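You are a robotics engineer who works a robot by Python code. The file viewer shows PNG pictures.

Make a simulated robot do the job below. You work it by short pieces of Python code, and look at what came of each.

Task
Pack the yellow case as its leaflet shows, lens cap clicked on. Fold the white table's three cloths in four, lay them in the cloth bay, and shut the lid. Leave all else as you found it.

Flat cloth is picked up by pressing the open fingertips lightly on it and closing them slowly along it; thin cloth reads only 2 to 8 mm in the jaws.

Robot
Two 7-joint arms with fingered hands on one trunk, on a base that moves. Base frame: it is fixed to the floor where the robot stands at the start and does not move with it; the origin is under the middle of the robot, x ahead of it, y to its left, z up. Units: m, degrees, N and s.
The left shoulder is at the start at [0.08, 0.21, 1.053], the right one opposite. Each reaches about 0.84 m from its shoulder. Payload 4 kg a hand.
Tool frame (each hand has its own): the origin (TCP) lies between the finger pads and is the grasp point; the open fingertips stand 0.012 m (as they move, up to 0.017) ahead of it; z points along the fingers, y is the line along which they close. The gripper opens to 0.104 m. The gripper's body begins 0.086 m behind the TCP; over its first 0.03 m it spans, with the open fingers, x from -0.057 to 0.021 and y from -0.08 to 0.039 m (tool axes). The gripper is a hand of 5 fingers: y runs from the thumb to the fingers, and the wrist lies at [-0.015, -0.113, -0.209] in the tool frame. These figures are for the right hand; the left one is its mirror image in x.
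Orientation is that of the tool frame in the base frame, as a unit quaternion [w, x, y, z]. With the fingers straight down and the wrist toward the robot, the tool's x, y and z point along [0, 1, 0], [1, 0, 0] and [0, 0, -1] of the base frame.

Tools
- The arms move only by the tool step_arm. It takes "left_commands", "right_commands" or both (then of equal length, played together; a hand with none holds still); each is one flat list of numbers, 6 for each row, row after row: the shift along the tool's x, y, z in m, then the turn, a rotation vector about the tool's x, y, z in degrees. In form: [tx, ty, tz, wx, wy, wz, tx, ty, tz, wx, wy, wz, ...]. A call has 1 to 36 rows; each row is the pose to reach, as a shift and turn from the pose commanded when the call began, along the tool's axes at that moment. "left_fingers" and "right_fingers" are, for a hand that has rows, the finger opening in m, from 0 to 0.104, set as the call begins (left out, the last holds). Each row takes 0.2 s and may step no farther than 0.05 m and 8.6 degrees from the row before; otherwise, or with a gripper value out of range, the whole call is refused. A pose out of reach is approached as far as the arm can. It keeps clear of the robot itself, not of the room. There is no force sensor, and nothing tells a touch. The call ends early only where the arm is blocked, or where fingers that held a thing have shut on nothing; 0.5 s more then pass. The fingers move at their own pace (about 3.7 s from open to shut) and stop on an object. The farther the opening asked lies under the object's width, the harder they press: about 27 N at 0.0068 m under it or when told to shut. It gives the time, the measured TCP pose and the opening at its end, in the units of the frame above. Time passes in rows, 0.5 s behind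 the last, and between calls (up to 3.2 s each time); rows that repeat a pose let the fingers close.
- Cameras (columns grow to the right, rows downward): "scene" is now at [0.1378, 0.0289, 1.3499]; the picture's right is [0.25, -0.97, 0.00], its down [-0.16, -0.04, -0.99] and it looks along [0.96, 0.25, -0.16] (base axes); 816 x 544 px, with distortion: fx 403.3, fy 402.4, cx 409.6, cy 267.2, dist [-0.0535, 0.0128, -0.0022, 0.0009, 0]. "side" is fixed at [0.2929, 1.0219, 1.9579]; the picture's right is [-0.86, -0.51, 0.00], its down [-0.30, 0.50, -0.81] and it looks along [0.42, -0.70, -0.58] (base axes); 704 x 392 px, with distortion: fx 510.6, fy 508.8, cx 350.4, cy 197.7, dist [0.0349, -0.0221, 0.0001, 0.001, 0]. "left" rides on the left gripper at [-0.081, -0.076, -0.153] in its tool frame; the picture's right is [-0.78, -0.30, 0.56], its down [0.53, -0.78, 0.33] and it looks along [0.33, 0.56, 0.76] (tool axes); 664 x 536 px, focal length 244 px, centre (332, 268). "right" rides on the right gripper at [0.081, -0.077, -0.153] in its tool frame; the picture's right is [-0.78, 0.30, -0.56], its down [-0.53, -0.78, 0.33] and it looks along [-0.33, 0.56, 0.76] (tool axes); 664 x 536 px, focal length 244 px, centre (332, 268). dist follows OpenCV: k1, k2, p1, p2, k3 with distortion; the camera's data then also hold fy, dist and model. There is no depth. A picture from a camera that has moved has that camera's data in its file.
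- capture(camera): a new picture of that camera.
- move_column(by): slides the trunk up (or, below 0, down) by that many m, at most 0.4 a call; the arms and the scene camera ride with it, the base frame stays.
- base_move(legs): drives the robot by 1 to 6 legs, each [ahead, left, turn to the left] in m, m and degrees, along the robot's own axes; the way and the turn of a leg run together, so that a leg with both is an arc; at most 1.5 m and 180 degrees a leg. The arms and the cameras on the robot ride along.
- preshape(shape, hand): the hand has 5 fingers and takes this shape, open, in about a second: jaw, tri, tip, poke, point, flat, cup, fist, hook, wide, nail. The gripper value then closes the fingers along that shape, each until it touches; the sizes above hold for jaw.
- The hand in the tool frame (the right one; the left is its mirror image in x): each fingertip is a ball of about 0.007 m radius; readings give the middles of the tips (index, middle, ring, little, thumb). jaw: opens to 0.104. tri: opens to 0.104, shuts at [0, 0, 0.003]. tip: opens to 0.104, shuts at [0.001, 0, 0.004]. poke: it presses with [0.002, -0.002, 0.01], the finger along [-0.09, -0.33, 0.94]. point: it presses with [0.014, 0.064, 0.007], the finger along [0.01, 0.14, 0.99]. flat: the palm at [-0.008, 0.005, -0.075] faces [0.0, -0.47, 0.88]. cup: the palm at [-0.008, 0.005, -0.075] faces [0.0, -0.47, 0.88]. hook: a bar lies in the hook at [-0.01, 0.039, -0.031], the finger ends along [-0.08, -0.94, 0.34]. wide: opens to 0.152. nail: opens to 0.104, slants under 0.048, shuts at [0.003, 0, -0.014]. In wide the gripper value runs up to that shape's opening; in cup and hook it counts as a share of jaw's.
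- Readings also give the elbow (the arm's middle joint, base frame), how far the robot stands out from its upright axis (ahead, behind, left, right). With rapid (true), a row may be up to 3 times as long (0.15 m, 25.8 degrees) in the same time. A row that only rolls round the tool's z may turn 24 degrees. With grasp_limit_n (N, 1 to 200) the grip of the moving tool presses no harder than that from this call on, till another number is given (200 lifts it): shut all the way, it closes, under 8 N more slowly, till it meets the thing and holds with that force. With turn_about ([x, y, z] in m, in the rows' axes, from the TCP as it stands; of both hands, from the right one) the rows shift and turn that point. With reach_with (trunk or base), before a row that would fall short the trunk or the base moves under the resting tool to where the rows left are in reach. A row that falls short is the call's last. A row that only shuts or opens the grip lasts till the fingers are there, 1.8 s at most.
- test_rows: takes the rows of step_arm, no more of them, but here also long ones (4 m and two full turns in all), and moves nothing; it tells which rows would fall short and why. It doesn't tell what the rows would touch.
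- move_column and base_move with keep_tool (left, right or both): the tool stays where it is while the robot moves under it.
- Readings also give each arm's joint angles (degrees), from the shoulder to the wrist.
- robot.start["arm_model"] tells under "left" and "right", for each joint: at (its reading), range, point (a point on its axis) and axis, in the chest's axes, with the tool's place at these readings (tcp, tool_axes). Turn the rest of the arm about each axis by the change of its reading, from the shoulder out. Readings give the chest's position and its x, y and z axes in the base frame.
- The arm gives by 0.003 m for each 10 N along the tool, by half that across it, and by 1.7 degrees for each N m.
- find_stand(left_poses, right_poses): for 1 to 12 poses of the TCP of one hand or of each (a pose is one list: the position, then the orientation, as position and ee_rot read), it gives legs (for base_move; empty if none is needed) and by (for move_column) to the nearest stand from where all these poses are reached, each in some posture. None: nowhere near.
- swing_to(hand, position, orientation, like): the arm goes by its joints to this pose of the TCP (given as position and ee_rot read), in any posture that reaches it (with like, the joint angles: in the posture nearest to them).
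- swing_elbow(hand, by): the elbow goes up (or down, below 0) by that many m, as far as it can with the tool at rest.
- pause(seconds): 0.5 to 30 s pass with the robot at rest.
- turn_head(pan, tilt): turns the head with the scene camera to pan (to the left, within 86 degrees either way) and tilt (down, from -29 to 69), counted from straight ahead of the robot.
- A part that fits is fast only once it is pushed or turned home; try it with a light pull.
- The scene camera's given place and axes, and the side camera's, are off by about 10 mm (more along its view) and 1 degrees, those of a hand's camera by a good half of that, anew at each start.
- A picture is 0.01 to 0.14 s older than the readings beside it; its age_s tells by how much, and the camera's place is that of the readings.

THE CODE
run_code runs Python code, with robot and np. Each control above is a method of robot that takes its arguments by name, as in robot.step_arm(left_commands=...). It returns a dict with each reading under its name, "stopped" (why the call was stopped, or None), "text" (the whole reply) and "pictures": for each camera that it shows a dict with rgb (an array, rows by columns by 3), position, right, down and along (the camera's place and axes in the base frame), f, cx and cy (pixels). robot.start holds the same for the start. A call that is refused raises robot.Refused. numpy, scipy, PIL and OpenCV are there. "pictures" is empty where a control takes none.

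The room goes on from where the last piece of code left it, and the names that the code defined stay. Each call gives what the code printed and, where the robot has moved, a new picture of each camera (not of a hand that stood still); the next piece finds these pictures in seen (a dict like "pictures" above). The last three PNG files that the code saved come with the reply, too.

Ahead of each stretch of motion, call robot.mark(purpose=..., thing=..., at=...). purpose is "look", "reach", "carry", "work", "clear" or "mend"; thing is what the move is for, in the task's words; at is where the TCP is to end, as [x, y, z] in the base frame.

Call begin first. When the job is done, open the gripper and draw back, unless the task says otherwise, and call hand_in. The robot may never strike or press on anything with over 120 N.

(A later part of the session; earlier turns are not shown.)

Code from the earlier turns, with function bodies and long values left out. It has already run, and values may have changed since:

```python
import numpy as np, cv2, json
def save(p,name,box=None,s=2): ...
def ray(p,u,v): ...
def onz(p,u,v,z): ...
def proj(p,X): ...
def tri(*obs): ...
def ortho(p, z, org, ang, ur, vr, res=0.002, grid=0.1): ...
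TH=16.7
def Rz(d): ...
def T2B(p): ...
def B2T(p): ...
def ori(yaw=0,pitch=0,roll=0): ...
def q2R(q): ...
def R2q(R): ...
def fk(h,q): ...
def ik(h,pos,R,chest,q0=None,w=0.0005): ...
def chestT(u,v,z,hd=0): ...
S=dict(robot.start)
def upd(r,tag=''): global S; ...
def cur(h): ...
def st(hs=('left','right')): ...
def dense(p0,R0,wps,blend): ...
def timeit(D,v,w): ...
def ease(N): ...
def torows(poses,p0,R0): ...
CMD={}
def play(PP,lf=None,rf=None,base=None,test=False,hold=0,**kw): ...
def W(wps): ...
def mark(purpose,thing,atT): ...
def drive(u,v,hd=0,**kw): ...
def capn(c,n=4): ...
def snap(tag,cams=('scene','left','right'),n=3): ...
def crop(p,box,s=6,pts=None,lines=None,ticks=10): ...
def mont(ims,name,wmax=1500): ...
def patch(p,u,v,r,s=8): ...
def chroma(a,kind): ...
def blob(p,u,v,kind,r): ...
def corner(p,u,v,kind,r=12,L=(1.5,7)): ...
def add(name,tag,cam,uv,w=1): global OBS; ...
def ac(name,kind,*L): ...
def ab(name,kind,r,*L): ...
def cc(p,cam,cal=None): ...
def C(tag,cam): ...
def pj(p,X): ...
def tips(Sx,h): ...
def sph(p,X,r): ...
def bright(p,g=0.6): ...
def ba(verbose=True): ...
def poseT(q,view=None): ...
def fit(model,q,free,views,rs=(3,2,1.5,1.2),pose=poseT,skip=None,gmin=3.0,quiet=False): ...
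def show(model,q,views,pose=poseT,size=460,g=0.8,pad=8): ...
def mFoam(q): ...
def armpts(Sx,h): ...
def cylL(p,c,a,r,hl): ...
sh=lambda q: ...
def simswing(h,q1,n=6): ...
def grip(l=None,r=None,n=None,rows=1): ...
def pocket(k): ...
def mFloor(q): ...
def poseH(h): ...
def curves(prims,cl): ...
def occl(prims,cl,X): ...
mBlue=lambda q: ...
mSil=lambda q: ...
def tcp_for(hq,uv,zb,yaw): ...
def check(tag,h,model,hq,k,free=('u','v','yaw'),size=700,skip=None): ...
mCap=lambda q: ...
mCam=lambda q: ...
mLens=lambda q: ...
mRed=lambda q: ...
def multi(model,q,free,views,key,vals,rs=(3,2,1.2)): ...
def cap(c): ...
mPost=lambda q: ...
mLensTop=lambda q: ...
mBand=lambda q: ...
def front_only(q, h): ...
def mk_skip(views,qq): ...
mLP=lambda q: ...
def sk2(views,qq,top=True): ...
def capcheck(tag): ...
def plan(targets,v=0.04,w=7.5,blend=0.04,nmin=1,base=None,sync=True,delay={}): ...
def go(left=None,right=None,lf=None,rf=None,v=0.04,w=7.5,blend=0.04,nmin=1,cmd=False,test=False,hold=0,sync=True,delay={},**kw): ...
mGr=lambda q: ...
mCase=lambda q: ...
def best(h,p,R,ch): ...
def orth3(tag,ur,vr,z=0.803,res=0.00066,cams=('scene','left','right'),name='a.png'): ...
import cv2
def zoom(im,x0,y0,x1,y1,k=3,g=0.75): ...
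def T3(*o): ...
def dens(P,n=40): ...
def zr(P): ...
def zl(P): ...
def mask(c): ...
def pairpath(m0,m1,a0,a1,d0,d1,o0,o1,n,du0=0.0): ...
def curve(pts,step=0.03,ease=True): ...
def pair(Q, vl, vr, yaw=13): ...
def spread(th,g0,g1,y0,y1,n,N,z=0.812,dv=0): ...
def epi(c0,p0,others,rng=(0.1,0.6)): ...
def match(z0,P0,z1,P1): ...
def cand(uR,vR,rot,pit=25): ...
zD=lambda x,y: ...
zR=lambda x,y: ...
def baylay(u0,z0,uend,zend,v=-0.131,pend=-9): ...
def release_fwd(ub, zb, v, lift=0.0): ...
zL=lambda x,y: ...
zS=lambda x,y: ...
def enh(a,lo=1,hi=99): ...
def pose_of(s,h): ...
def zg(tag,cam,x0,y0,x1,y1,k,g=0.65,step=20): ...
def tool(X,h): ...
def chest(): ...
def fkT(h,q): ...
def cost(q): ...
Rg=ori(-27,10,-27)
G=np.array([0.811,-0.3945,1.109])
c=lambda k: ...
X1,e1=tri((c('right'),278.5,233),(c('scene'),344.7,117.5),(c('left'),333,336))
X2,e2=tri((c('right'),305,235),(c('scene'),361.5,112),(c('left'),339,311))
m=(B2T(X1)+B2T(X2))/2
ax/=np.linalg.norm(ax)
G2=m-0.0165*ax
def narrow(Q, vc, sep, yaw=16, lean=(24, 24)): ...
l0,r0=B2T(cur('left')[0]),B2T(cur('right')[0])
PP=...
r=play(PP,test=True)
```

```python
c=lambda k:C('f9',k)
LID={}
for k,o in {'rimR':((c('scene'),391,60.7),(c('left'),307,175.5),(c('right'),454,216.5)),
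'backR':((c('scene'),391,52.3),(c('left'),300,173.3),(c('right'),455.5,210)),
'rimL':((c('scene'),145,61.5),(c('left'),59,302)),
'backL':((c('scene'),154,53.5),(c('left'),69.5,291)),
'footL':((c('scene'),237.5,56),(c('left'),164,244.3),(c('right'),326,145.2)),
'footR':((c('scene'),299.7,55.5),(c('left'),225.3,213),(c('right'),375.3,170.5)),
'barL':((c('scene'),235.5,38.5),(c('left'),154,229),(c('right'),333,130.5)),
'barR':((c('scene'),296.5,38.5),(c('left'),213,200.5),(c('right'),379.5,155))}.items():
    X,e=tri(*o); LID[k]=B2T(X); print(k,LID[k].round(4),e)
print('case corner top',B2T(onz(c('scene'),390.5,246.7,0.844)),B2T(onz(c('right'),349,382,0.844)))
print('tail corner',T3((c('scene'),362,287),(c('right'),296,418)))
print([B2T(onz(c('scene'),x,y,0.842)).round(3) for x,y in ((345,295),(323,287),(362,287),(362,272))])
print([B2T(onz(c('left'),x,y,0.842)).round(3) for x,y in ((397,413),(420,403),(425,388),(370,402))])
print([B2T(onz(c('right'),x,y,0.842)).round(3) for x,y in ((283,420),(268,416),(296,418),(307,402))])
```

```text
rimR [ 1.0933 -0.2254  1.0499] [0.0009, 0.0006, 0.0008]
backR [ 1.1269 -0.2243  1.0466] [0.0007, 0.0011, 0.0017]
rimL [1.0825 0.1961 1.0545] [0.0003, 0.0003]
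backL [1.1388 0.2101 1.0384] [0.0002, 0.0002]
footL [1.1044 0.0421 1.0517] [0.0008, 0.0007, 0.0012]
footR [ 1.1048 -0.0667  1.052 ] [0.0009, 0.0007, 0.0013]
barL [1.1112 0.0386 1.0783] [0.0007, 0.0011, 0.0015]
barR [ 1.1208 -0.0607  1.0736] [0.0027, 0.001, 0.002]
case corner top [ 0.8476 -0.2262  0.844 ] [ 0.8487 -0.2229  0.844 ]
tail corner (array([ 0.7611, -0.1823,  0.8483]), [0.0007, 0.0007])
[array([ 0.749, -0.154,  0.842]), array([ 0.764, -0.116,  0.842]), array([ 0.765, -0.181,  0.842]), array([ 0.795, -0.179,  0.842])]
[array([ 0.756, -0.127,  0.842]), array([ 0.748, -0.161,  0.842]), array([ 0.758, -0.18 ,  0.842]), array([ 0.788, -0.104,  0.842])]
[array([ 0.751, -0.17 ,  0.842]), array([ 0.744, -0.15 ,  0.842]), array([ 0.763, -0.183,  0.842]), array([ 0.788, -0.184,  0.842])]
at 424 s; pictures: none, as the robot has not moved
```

```python
m=(B2T(cur('left')[0])+B2T(cur('right')[0]))/2; print(m)
VC=-0.1305
Q=curve([(m[0],m[2],12),(0.82,1.03,13),(0.88,0.968,16),(0.945,0.915,20),(1.0,0.89,22)],0.022)
PP=narrow(Q,VC,0.056)
r=play(PP,test=True)
if 'every row is in reach' in r['text']:
    mark('carry','teal cloth',(1.0,VC,0.89))
    play(PP)
    st()
    snap('f10',('scene','left','right','side'))
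```

```text
[ 0.7785 -0.1306  1.0751]
15 rows; every row is in reach
left fingertips at the last pose, as now bent (base frame): [[0.989, 0.178, 0.891], [0.991, 0.195, 0.883], [0.964, 0.239, 0.935], [0.964, 0.251, 0.933], [0.98, 0.187, 0.883]]
right fingertips at the last pose, as now bent (base frame): [[1.001, 0.144, 0.89], [1.01, 0.135, 0.884], [1.011, 0.082, 0.934], [1.018, 0.071, 0.933], [0.994, 0.132, 0.882]]
t 427.8 base T [ 0.3105 -0.2536] 0.1 chest z 1.2026 head [-0.1, 56.0]
left [ 1.0004 -0.102   0.8895] y [ 0.892 -0.256  0.371] z [ 0.212 -0.487 -0.847] gap 0.0 tri q [37.5, 54.1, -65.7, 56.9, 89.9, -34.5, -23.9] elb [0.567 0.117 1.02 ]
right [ 1.0006 -0.1582  0.8896] y [0.89  0.257 0.375] z [ 0.218  0.483 -0.848] gap 0.0 tri q [7.5, 60.5, -74.9, 50.9, 45.4, -19.5, 38.7] elb [ 0.646 -0.514  1.051]
at 428 s; pictures: scene, right, left, side
```

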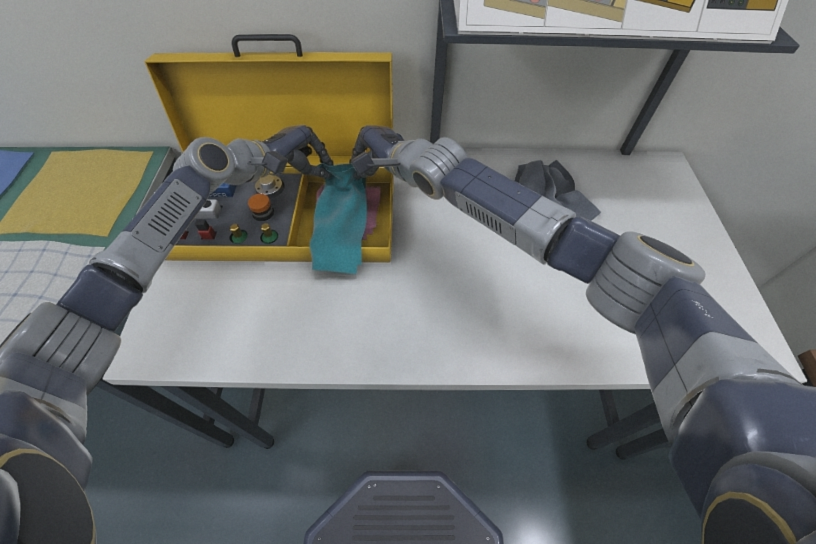

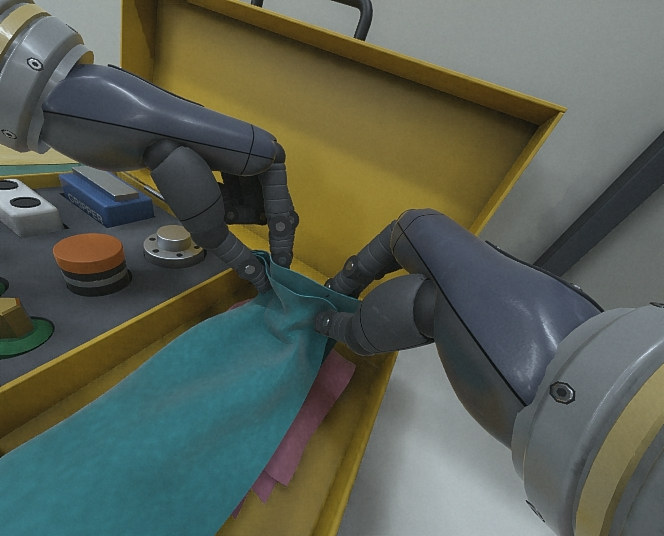

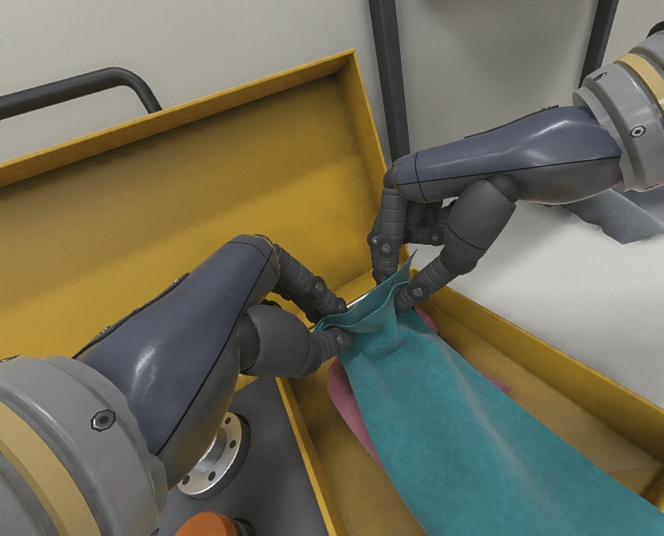

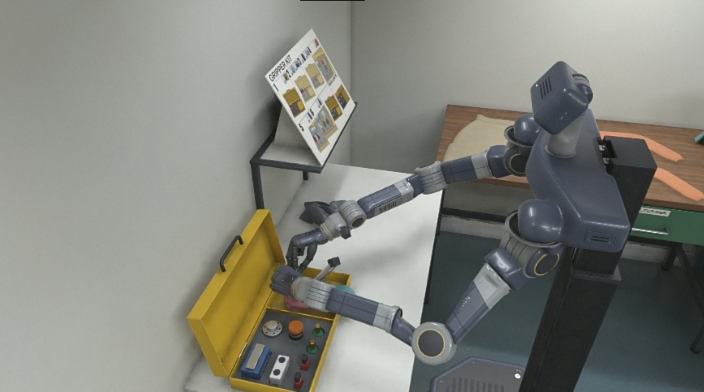

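```python
mont([zg('f10','scene',290,140,410,290,6,0.65,10),zg('f10','side',280,250,370,330,9,0.65,10)],'a.png',1900)
c=lambda k:C('f10',k)
for z in (0.805,0.82,0.835,0.845): print(z,[B2T(onz(c('scene'),x,y,z)).round(3) for x,y in ((312,270),(356,274),(311,246),(361,246))])
```

```text
0.805 [array([ 0.823, -0.083,  0.805]), array([ 0.815, -0.164,  0.805]), array([ 0.877, -0.073,  0.805]), array([ 0.878, -0.168,  0.805])]
0.82 [array([ 0.813, -0.087,  0.82 ]), array([ 0.805, -0.166,  0.82 ]), array([ 0.866, -0.078,  0.82 ]), array([ 0.867, -0.171,  0.82 ])]
0.835 [array([ 0.803, -0.091,  0.835]), array([ 0.795, -0.168,  0.835]), array([ 0.855, -0.082,  0.835]), array([ 0.856, -0.173,  0.835])]
0.845 [array([ 0.796, -0.094,  0.845]), array([ 0.789, -0.17 ,  0.845]), array([ 0.847, -0.085,  0.845]), array([ 0.848, -0.174,  0.845])]
at 428 s; pictures: a.png
```

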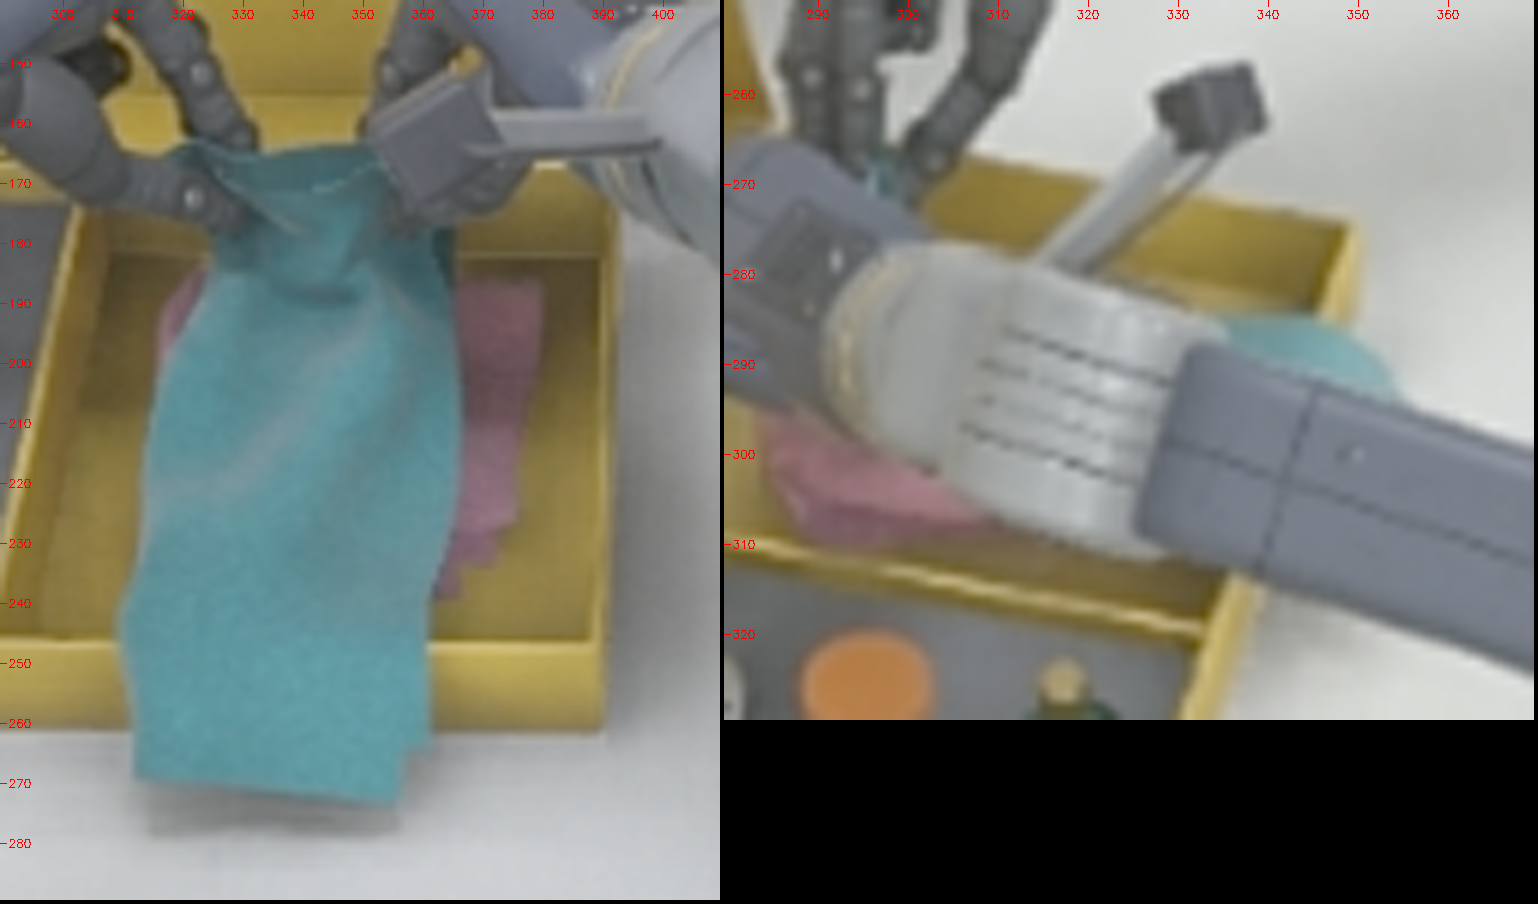

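```python
snap('f11',('scene','left','right','side'),n=8)
mont([enh(zg('f9','side',345,240,395,315,10,0.65,10)),enh(zg('f6','side',360,160,410,240,10,0.65,10)),enh(zg('f11','scene',300,215,375,285,10,0.65,10))],'a.png',1900)
mont([enh(zg('f11','right',0,230,400,536,2,0.65,40)),enh(zg('f11','left',290,230,664,536,2,0.65,40))],'b.png',1900)
def onv(p,x,y,v):
    o,d=ray(p,x,y); o=B2T(o); d=B2T(d); return o+d*(v-o[1])/d[1]
for x,y in ((335,285),(345,285),(351,289),(354,293)): print([onv(C('f11','side'),x,y,v).round(3) for v in (-0.165,-0.175)])
```

```text
[array([ 0.879, -0.165,  0.846]), array([ 0.882, -0.175,  0.836])]
[array([ 0.848, -0.165,  0.854]), array([ 0.85 , -0.175,  0.843])]
[array([ 0.829, -0.165,  0.841]), array([ 0.831, -0.175,  0.831])]
[array([ 0.82 , -0.165,  0.827]), array([ 0.822, -0.175,  0.816])]
at 428 s; pictures: a.png, b.png
```

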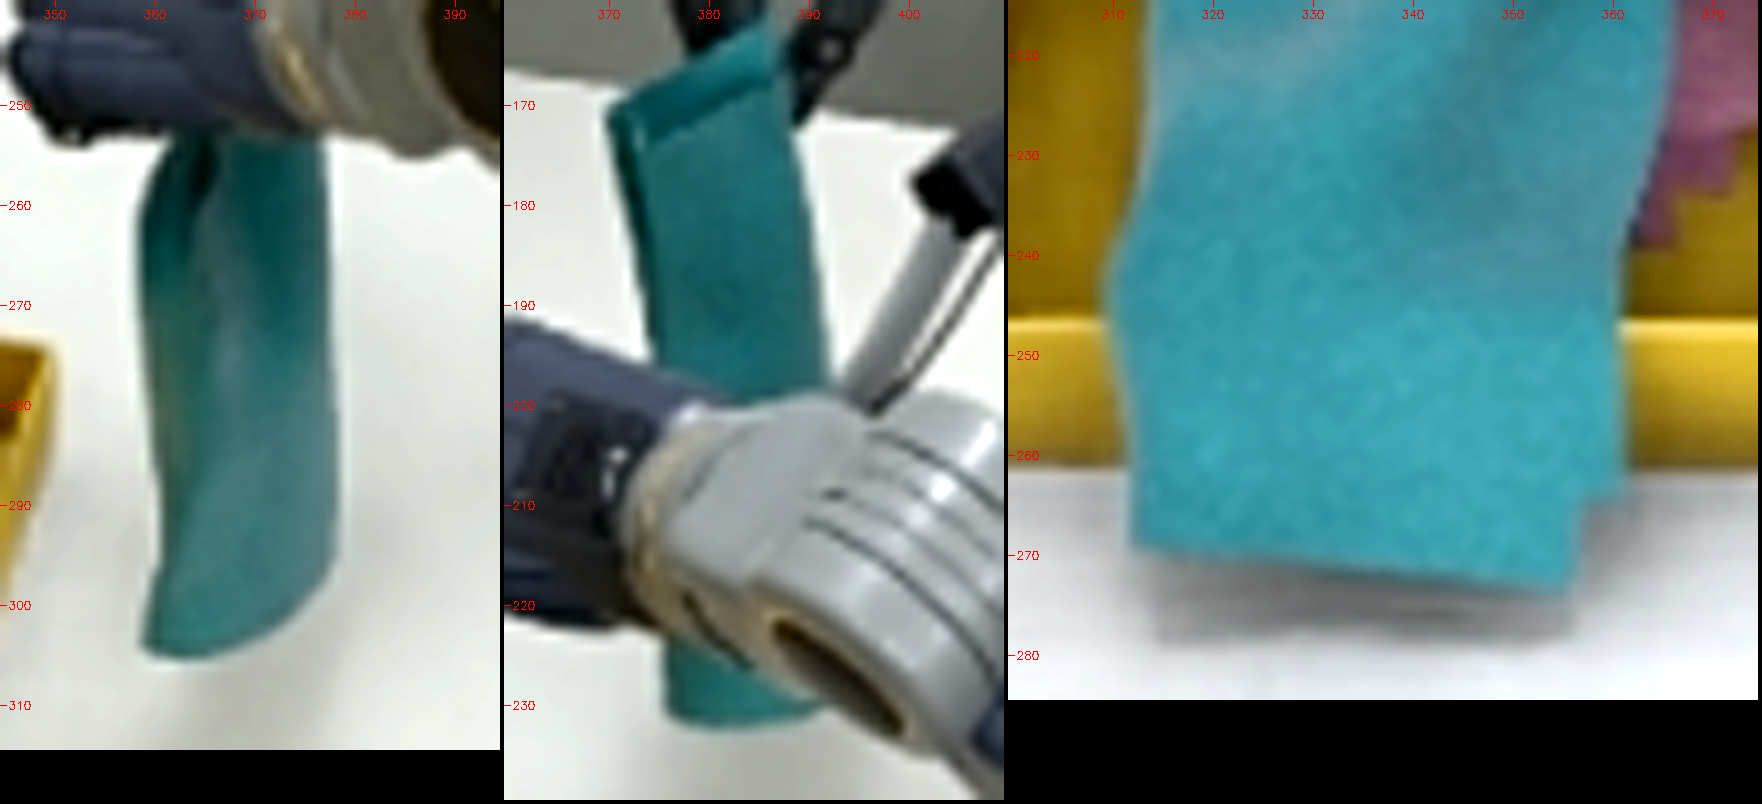

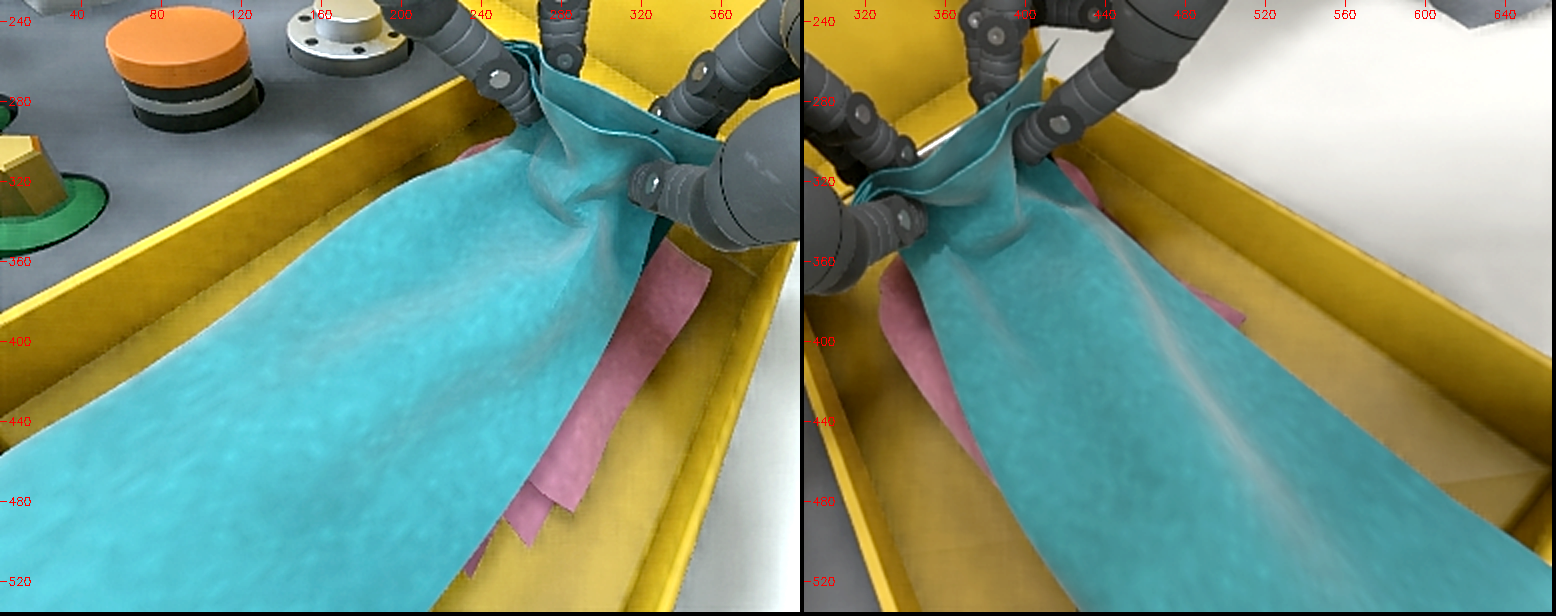

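```python
orth3('f11',(0.78,1.06),(-0.24,-0.02),z=0.85,res=0.0005)
# plane-sweep stereo between the two hand cameras
def gray(p):
    g=p['rgb'].astype(np.float32).mean(2); return cv2.GaussianBlur(g,(0,0),0.8)-cv2.GaussianBlur(g,(0,0),4)
def sweep(pa,pb,ur,vr,zs,res=0.001,win=15):
    U,V=np.meshgrid(np.arange(ur[1],ur[0],-res),np.arange(vr[1],vr[0],-res),indexing='ij'); ga,gb=gray(pa),gray(pb); out=[]
    for z in zs:
        X=(Rz(TH)@np.stack([U.ravel(),V.ravel(),np.full(U.size,z)])).T
        I=[]
        for p,g in ((pa,ga),(pb,gb)):
            a=pj(p,X).astype(np.float32); I.append(cv2.remap(g,a[:,0].reshape(U.shape),a[:,1].reshape(U.shape),cv2.INTER_LINEAR,borderValue=0))
        f=lambda x:cv2.blur(x,(win,win))
        out.append(f(I[0]*I[1])/np.sqrt(f(I[0]**2)*f(I[1]**2)+1e-4))
    out=np.array(out); return U,V,np.array(zs)[out.argmax(0)],out.max(0)
U,V,Z,Sc=sweep(C('f11','left'),C('f11','right'),(0.83,0.99),(-0.2,-0.06),np.arange(0.81,0.92,0.001))
print('      ',np.round(V[0,::10],2))
for i in range(0,U.shape[0],12): print(round(U[i,0],3),' '.join(('%.3f'%z if s>0.45 else '  -  ') for z,s in zip(Z[i,::10],Sc[i,::10])))
```

```text
[-0.06 -0.07 -0.08 -0.09 -0.1  -0.11 -0.12 -0.13 -0.14 -0.15 -0.16 -0.17 -0.18 -0.19]
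0.99 0.919 0.832 0.831 0.861 0.860 0.866 0.899 0.900 0.903 0.903 0.902 0.834 0.836   -  
0.978 0.877 0.835 0.834 0.862 0.858 0.865 0.867 0.900 0.902 0.903 0.858 0.901   -     -  
0.966 0.854 0.840 0.840 0.859 0.859 0.864 0.852 0.852 0.863   -   0.854 0.841 0.842 0.845
0.954 0.855 0.885 0.843 0.860 0.862 0.878 0.852 0.891   -   0.904   -   0.838 0.838 0.847
0.942 0.853 0.886 0.847 0.916   -     -   0.852   -   0.860 0.874 0.821 0.834 0.835 0.849
0.93 0.874 0.858 0.887 0.916 0.857 0.852 0.852   -   0.859   -     -   0.834 0.870 0.850
0.918 0.811 0.889 0.852   -   0.853 0.853   -     -     -     -     -   0.832 0.870 0.848
0.906 0.893   -   0.863   -     -     -     -     -     -     -     -   0.869 0.869   -  
0.894   -     -   0.864   -     -     -     -     -     -     -     -   0.868 0.870 0.821
0.882   -     -     -     -     -     -     -     -     -     -     -   0.870 0.871 0.904
0.87   -     -     -     -     -     -     -     -     -     -     -     -     -     -  
0.858   -     -     -     -     -     -     -     -     -     -     -     -     -     -  
0.846   -     -     -     -     -     -     -     -     -     -     -     -     -     -  
0.834   -     -     -     -     -     -     -     -     -     -     -     -     -     -
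at 428 s; pictures: a.png
```

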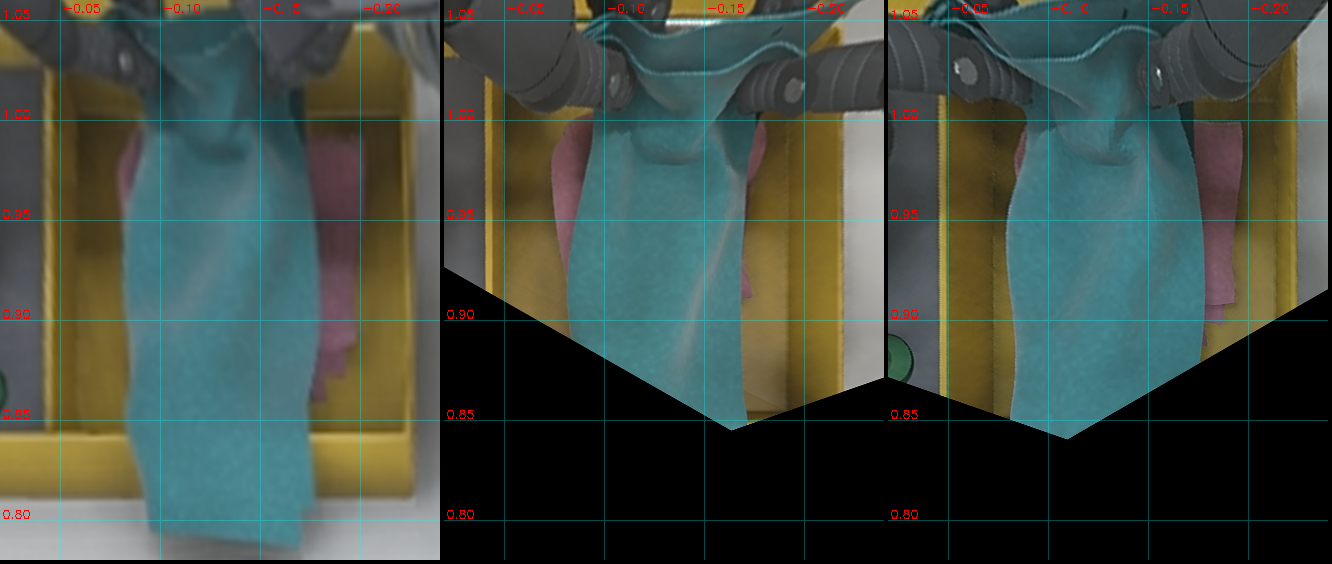

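```python
Q=curve([(1.0,0.89,22,0),(0.945,0.945,20,0),(0.88,1.01,16,0),(0.825,1.07,13,-0.015),(0.795,1.10,12,-0.09),(0.79,1.115,12,-0.20)],0.025)
# resample with the sideways part included
P=np.array([(1.0,0.89,22,0),(0.945,0.945,20,0),(0.88,1.01,16,0),(0.825,1.07,13,-0.015),(0.80,1.10,12,-0.09),(0.80,1.115,12,-0.20)],float)
d=np.r_[0,np.cumsum(np.linalg.norm(np.diff(P[:,[0,1,3]],axis=0),axis=1))]
from scipy.interpolate import PchipInterpolator
s=np.arange(1,19)/18; s=0.5*s*s*(3-2*s)+0.5*s
Q=PchipInterpolator(d,P)(s*d[-1])
PP=narrow(Q,VC,0.056)
r=play(PP,test=True)
if 'every row is in reach' in r['text']:
    mark('mend','teal cloth',(0.80,VC-0.2,1.115))
    play(PP)
    st()
    snap('f12',('scene','left','right','side'))
```

```text
18 rows; every row is in reach
left fingertips at the last pose, as now bent (base frame): [[0.854, -0.072, 1.115], [0.855, -0.056, 1.107], [0.837, -0.012, 1.162], [0.837, 0.001, 1.161], [0.844, -0.063, 1.109]]
right fingertips at the last pose, as now bent (base frame): [[0.867, -0.106, 1.114], [0.875, -0.116, 1.108], [0.883, -0.164, 1.162], [0.89, -0.175, 1.161], [0.859, -0.119, 1.109]]
left off target by [-0.0005 -0.0021 -0.0009]
t 432.1 base T [ 0.3105 -0.2536] 0.1 chest z 1.202 head [-0.1, 56.0]
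left [ 0.7995 -0.3046  1.1141] y [ 0.94  -0.265  0.212] z [ 0.077 -0.443 -0.893] gap 0.0 tri q [26.5, 83.1, -68.9, 107.4, 55.7, -69.1, 68.6] elb [0.646 0.108 1.159]
right [ 0.7996 -0.3598  1.1149] y [0.942 0.266 0.207] z [ 0.069  0.448 -0.891] gap 0.0 tri q [49.8, 65.9, -52.4, 112.8, 68.9, -78.7, 37.7] elb [ 0.555 -0.677  1.069]
at 434 s; pictures: scene, right, left, side
```

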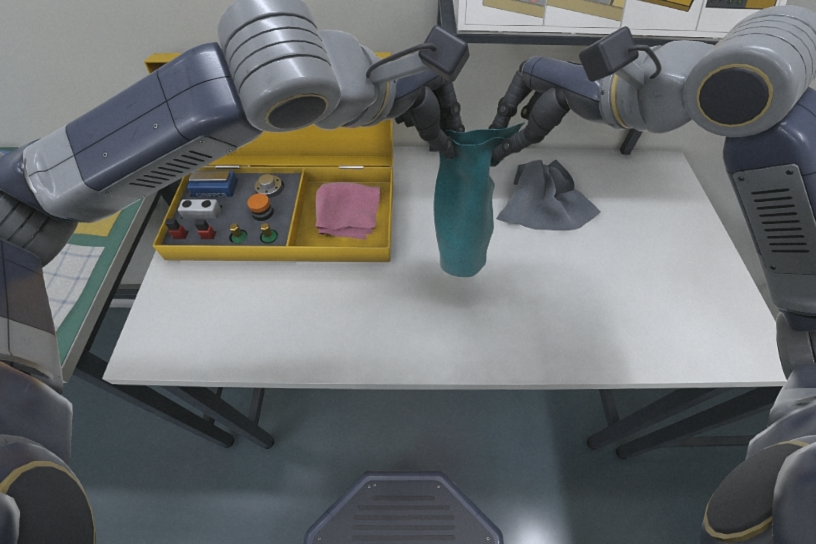

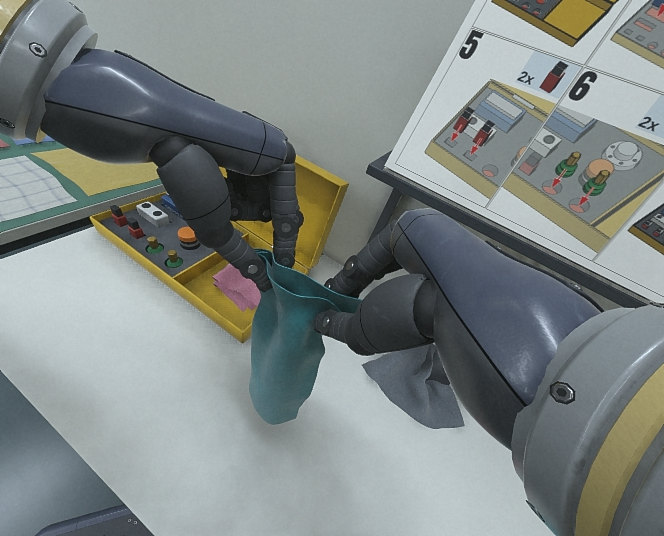

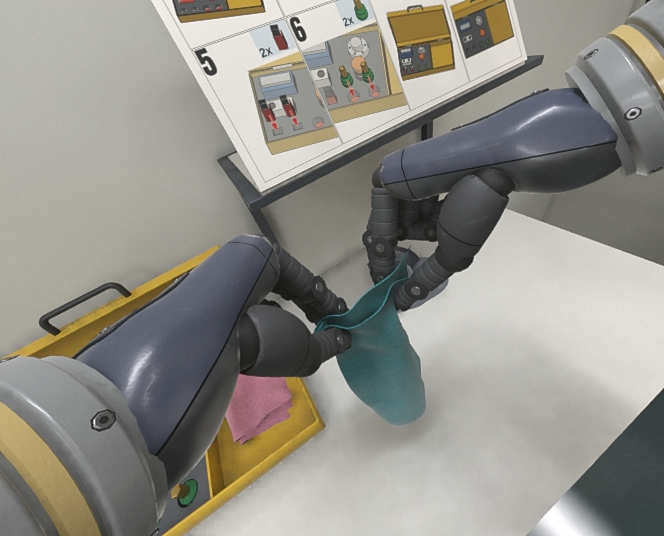

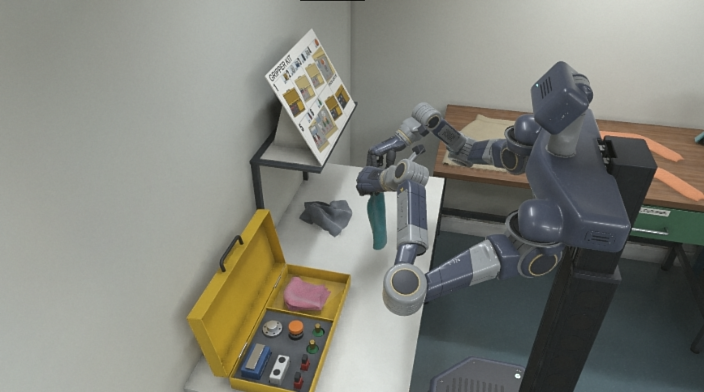

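```python
Rw=[((0.799,-0.385,1.135),ori(14,11,30)),((0.80,-0.47,1.10),ori(6,6,58))]
PP=plan({'right':W(Rw)},0.025,6,0.03,1,None,False,{'right':4})
r=play(PP,test=True)
if 'every row is in reach' in r['text']:
    mark('mend','teal cloth',(0.80,-0.47,1.10))
    play(PP,rf=0.035)
    st()
```

```text
12 rows; every row is in reach
right fingertips at the last pose, as now bent (base frame): [[0.9, -0.213, 1.104], [0.904, -0.218, 1.092], [0.922, -0.285, 1.113], [0.927, -0.295, 1.105], [0.89, -0.221, 1.097]]
t 438.3 base T [ 0.3105 -0.2536] 0.1 chest z 1.2027 head [-0.1, 56.0]
left [ 0.7994 -0.3049  1.1143] y [ 0.94  -0.265  0.212] z [ 0.077 -0.443 -0.893] gap 0.0 tri q [26.6, 83.0, -68.9, 107.4, 55.6, -69.1, 68.6] elb [0.645 0.108 1.159]
right [ 0.8004 -0.4696  1.1004] y [0.989 0.109 0.103] z [-0.039  0.849 -0.527] gap 0.0348 tri q [64.6, 47.2, -42.3, 97.4, 92.7, -80.8, 22.3] elb [ 0.471 -0.658  0.988]
at 438 s; pictures: scene, right, side
```

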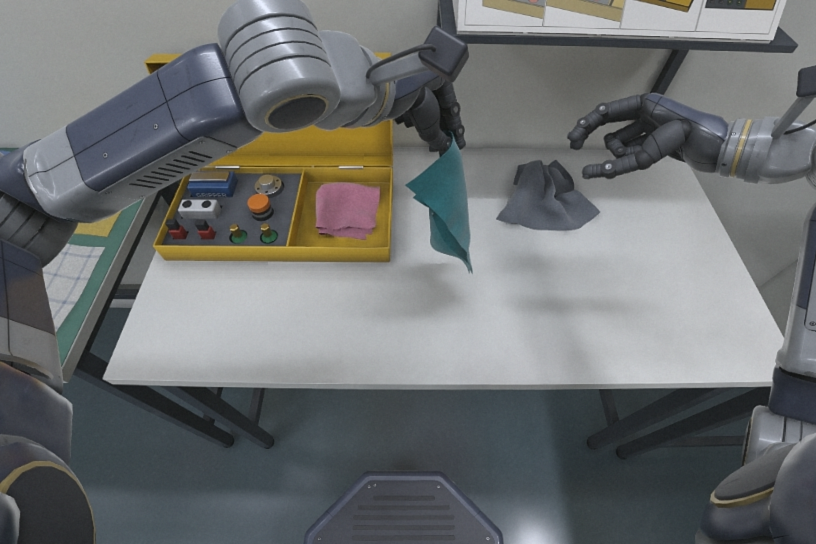

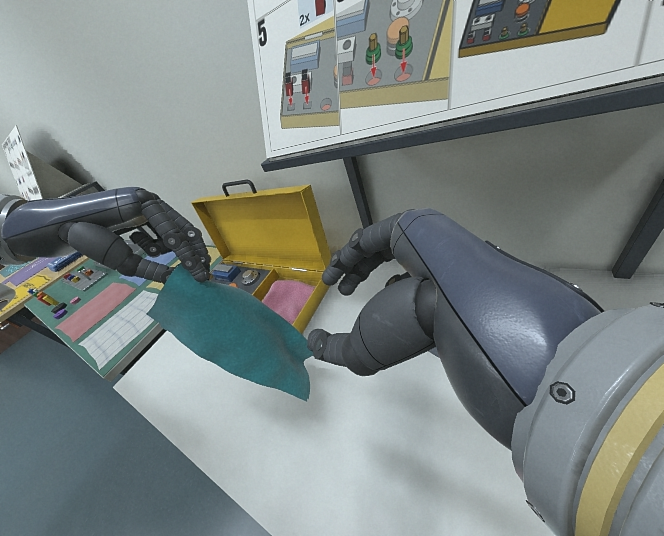

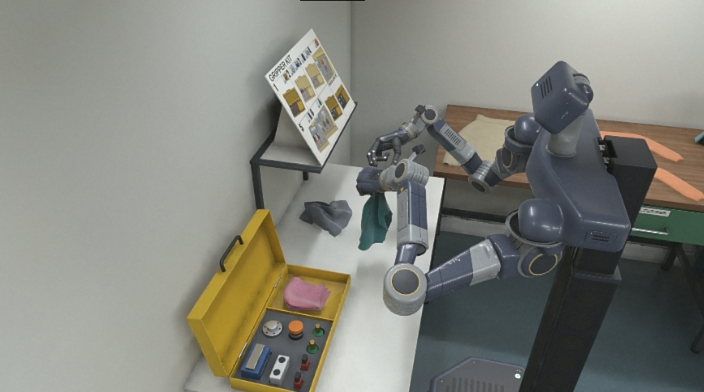

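```python
snap('f13',('scene','left','right','side'),n=6)
mont([zg('f13','scene',395,125,495,285,5,0.65,10),zg('f13','right',135,250,335,415,5,0.65,20),zg('f13','left',280,280,480,480,4,0.65,20),zg('f13','side',345,185,405,260,10,0.65,10)],'a.png',1600)
```

```text
at 439 s; pictures: a.png
```

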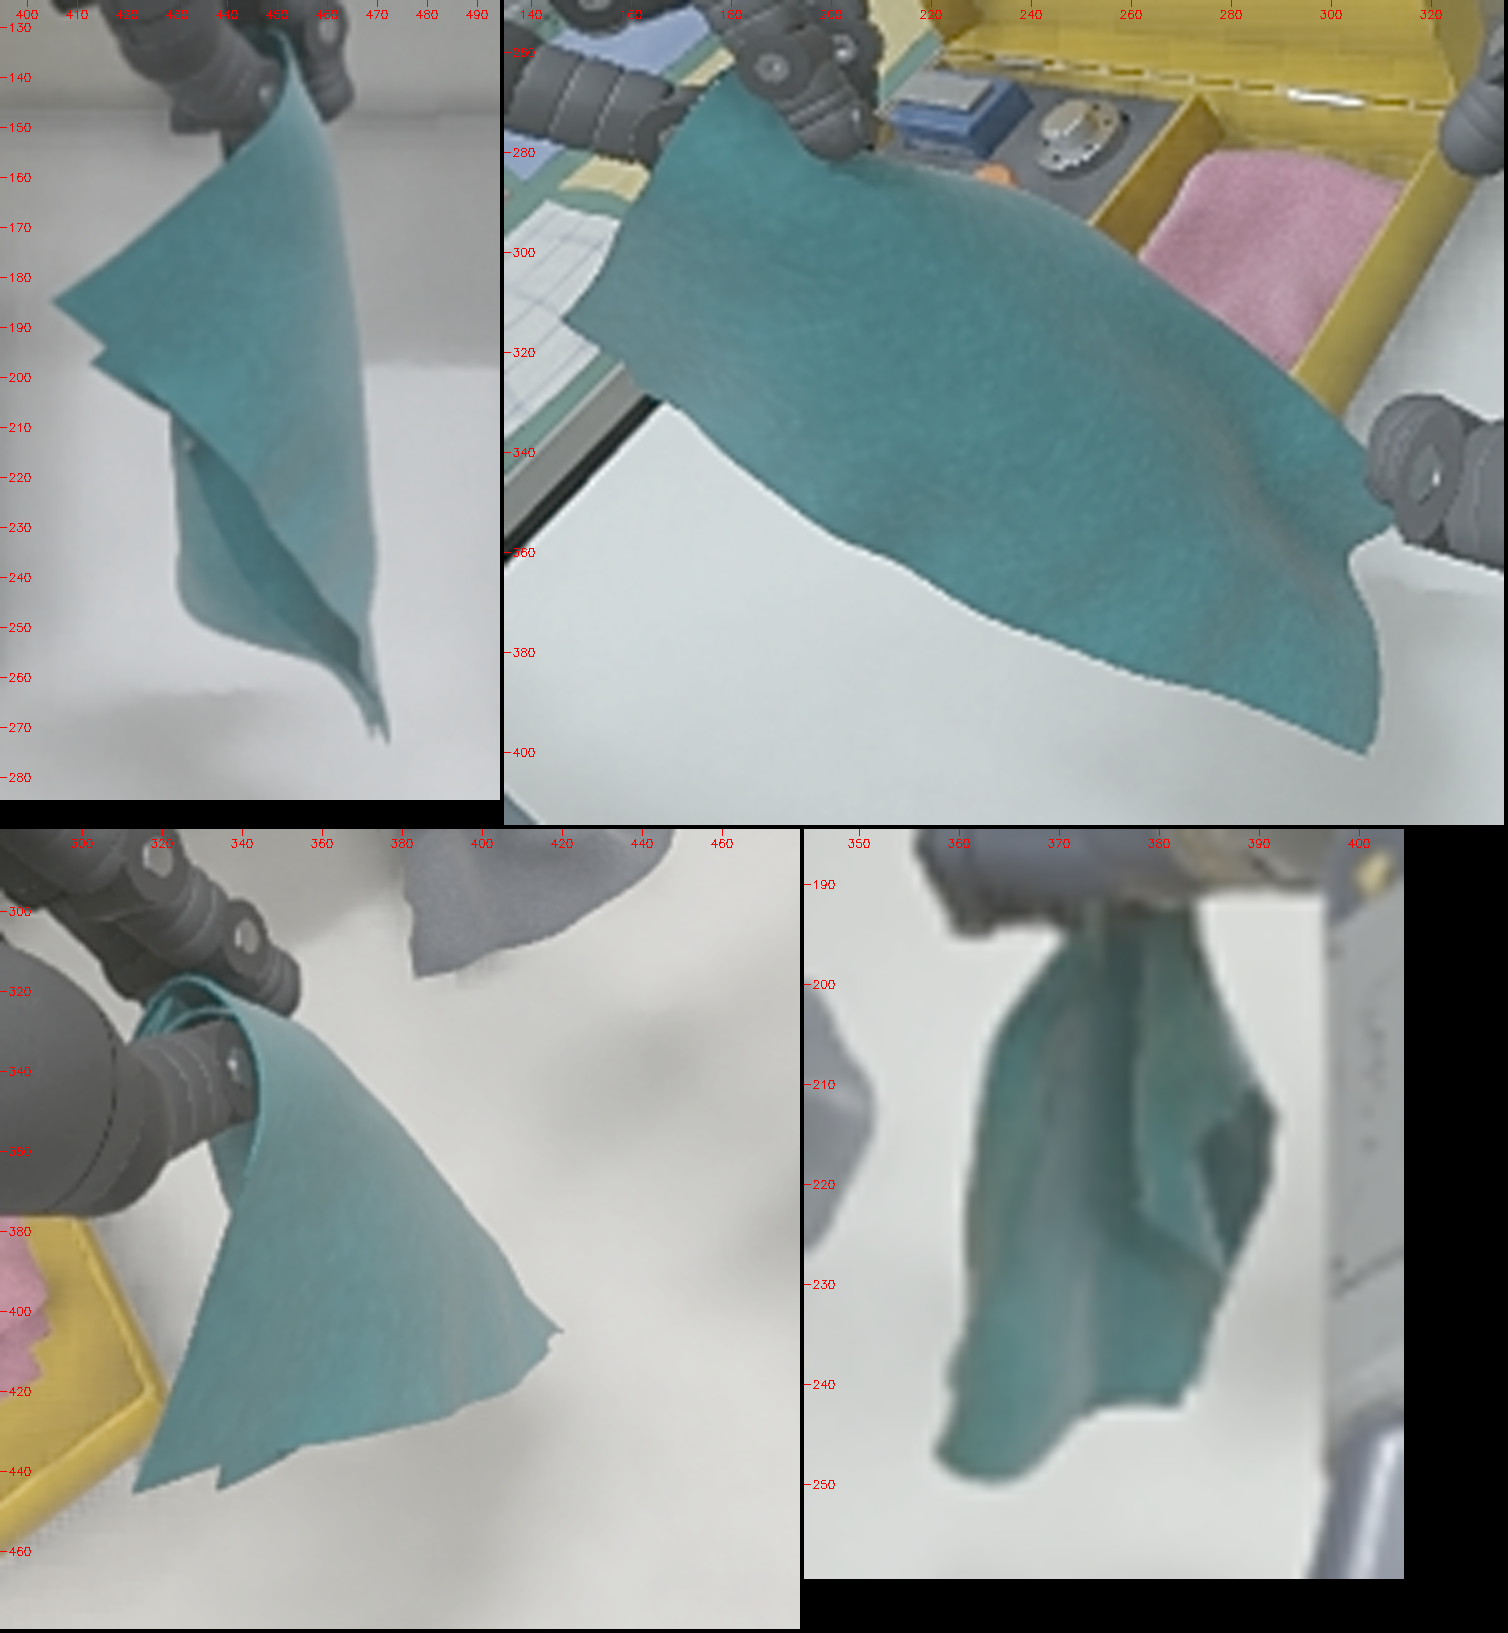

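```python
c=lambda k:C('f13',k)
print('D',T3((c('scene'),472.3,273),(c('right'),307,400),(c('left'),420,405)))
print('C',T3((c('scene'),469,272),(c('side'),382.5,242)))
print('A',T3((c('scene'),405,185),(c('right'),146,313.5),(c('left'),313,445)))
print('B',T3((c('scene'),413,197),(c('left'),334,444.5)))
def polymatch(ca,pa,cb,pb):
    pb=np.array(pb,float); d=np.r_[0,np.cumsum(np.linalg.norm(np.diff(pb,axis=0),axis=1))]; t=np.linspace(0,d[-1],120)
    q=np.stack([np.interp(t,d,pb[:,0]),np.interp(t,d,pb[:,1])],1)
    for x,y in pa:
        res=[tri((ca,x,y),(cb,*b)) for b in q]; e=np.array([max(r[1]) for r in res])
        idx=[i for i in range(len(e)) if e[i]<0.002 and e[i]<=e[max(i-1,0)] and e[i]<=e[min(i+1,len(e)-1)]]
        print((x,y),[(B2T(res[i][0]).round(3),q[i].round(0)) for i in idx][:3])
polymatch(c('scene'),[(463,263),(458,258.5),(450,255.5),(442,253),(435,249),(431,244),(430,238)],c('side'),[(382.5,242),(377,242),(372,243),(369,247),(365,250),(361,249.5),(358,247),(359,240)])
for x,y in [(309,385),(307,372),(303,362),(307,357),(312,353)]:
    print((x,y),[(B2T(onz(c('right'),x,y,z)).round(3)) for z in (0.87,0.88,0.89)])
```

```text
D (array([ 0.7675, -0.3605,  0.8841]), [0.0007, 0.0005, 0.0004])
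C (array([ 0.7705, -0.356 ,  0.8808]), [0.0002, 0.0002])
A (array([ 0.7451, -0.2535,  1.098 ]), [0.0011, 0.0008, 0.0006])
B (array([ 0.7437, -0.2627,  1.0789]), [0.0003, 0.0003])
(463, 263) [(array([ 0.785, -0.347,  0.885]), array([377., 242.]))]
(458, 258.5) [(array([ 0.791, -0.339,  0.889]), array([375., 242.])), (array([ 0.792, -0.339,  0.889]), array([375., 242.])), (array([ 0.812, -0.343,  0.861]), array([369., 247.]))]
(450, 255.5) [(array([ 0.787, -0.324,  0.902]), array([376., 242.])), (array([ 0.788, -0.325,  0.901]), array([375., 242.])), (array([ 0.809, -0.329,  0.874]), array([369., 247.]))]
(442, 253) [(array([ 0.783, -0.311,  0.915]), array([376., 242.])), (array([ 0.806, -0.314,  0.886]), array([369., 247.])), (array([ 0.806, -0.315,  0.885]), array([369., 247.]))]
(435, 249) [(array([ 0.784, -0.299,  0.924]), array([375., 242.])), (array([ 0.785, -0.299,  0.923]), array([375., 242.])), (array([ 0.804, -0.302,  0.898]), array([369., 247.]))]
(431, 244) [(array([ 0.793, -0.294,  0.924]), array([372., 243.])), (array([ 0.794, -0.294,  0.923]), array([372., 243.])), (array([ 0.821, -0.296,  0.887]), array([363., 250.]))]
(430, 238) [(array([ 0.831, -0.295,  0.891]), array([360., 249.]))]
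(309, 385) [array([ 0.791, -0.343,  0.87 ]), array([ 0.789, -0.349,  0.88 ]), array([ 0.786, -0.355,  0.89 ])]
(307, 372) [array([ 0.808, -0.329,  0.87 ]), array([ 0.805, -0.335,  0.88 ]), array([ 0.803, -0.341,  0.89 ])]
(303, 362) [array([ 0.821, -0.312,  0.87 ]), array([ 0.818, -0.319,  0.88 ]), array([ 0.815, -0.326,  0.89 ])]
(307, 357) [array([ 0.831, -0.314,  0.87 ]), array([ 0.828, -0.321,  0.88 ]), array([ 0.825, -0.328,  0.89 ])]
(312, 353) [array([ 0.841, -0.32 ,  0.87 ]), array([ 0.837, -0.326,  0.88 ]), array([ 0.834, -0.333,  0.89 ])]
at 439 s; pictures: none, as the robot has not moved
```

```python
l0=B2T(cur('left')[0]); lt=np.array([0.80,-0.35,1.185]); a=28
rel=Rz(a)@(np.array([0.769,-0.358,0.8825])-l0); CD=lt+rel; print(CD)
Rg=ori(-24,0,84); zt=(Rz(-TH)@Rg)[:,2]; G=CD+0.02*zt+np.array([0,0,0.022]); pre=G-0.075*zt
Lw=[(tuple(lt),ori(-16+a,12,-24),0.02)]
Rw=[((0.785,-0.50,1.03),ori(-8,3,72)),(tuple(pre),Rg)]
r=go(left=Lw,right=Rw,test=True,w=5,v=0.03)
if 'every row is in reach' in r['text']:
    mark('mend','teal cloth',tuple(pre))
    go(left=Lw,right=Rw,w=5,v=0.03,cmd=True)
    st()
```

```text
[ 0.7981 -0.4112  0.9532]
10 rows; every row is in reach
left fingertips at the last pose, as now bent (base frame): [[0.872, -0.113, 1.186], [0.866, -0.098, 1.177], [0.829, -0.068, 1.233], [0.823, -0.057, 1.232], [0.859, -0.11, 1.179]]
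right fingertips at the last pose, as now bent (base frame): [[0.901, -0.217, 0.989], [0.901, -0.219, 0.971], [0.862, -0.275, 0.961], [0.86, -0.283, 0.951], [0.851, -0.212, 0.98]]
left off target by [-0.0007 -0.0018 -0.0006]
t 441.3 base T [ 0.3105 -0.2536] 0.1 chest z 1.2028 head [-0.1, 56.0]
left [ 0.7993 -0.3518  1.1844] y [0.954 0.205 0.217] z [ 0.279 -0.358 -0.891] gap 0.0 tri q [2.9, 99.3, -68.6, 96.9, 47.2, -98.3, 100.9] elb [ 0.685 -0.007  1.244]
right [ 0.7764 -0.4606  0.9809] y [ 0.917 -0.4    0.004] z [ 0.398  0.911 -0.108] gap 0.0348 tri q [83.7, -7.3, -42.7, 107.5, 76.0, -72.7, 10.1] elb [ 0.372 -0.412  0.907]
at 441 s; pictures: scene, right, left, side
```

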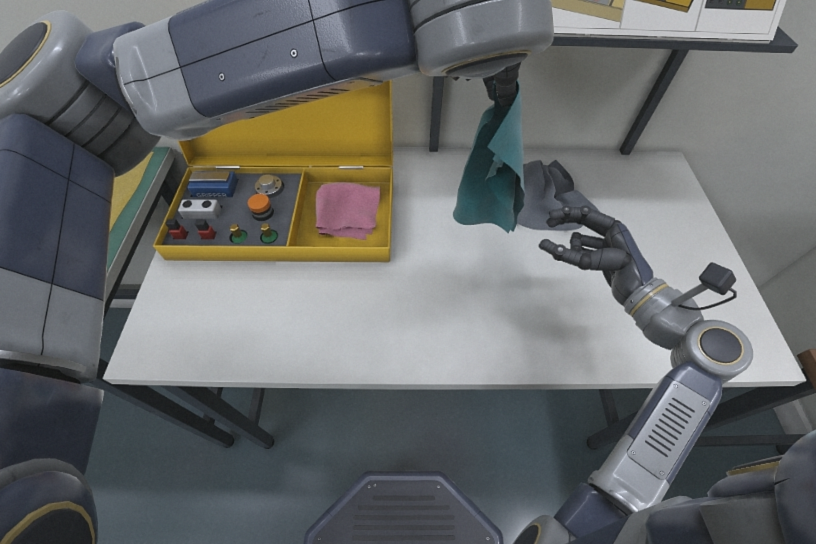

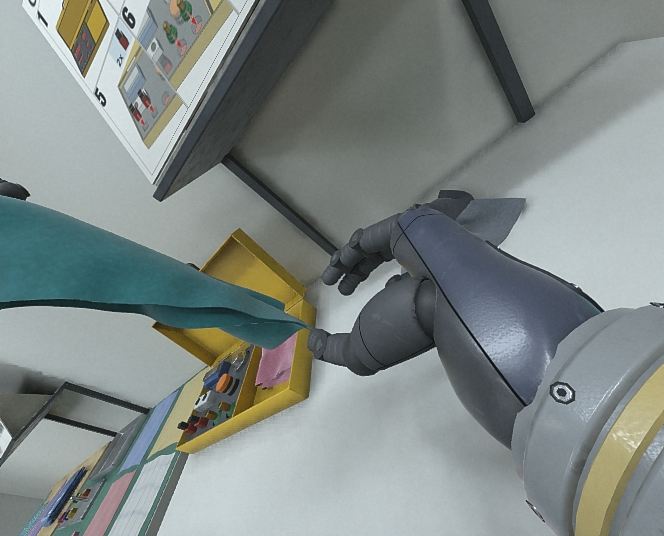

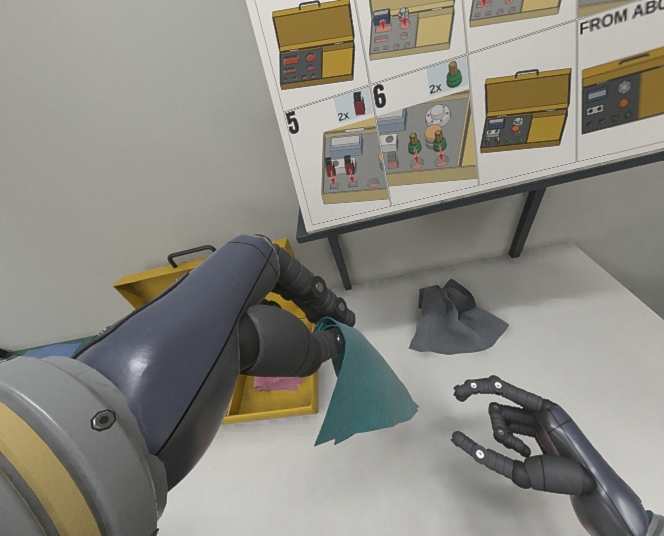

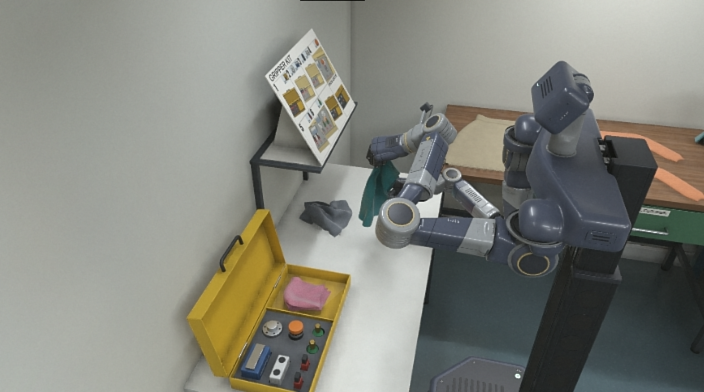

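```python
snap('f14',('scene','left','right','side'),n=5)
mont([zg('f14','scene',445,130,565,250,7,0.65,10),zg('f14','right',190,260,340,370,6,0.65,10),zg('f14','left',370,370,480,450,7,0.65,10)],'a.png',1800)
```

```text
at 442 s; pictures: a.png
```

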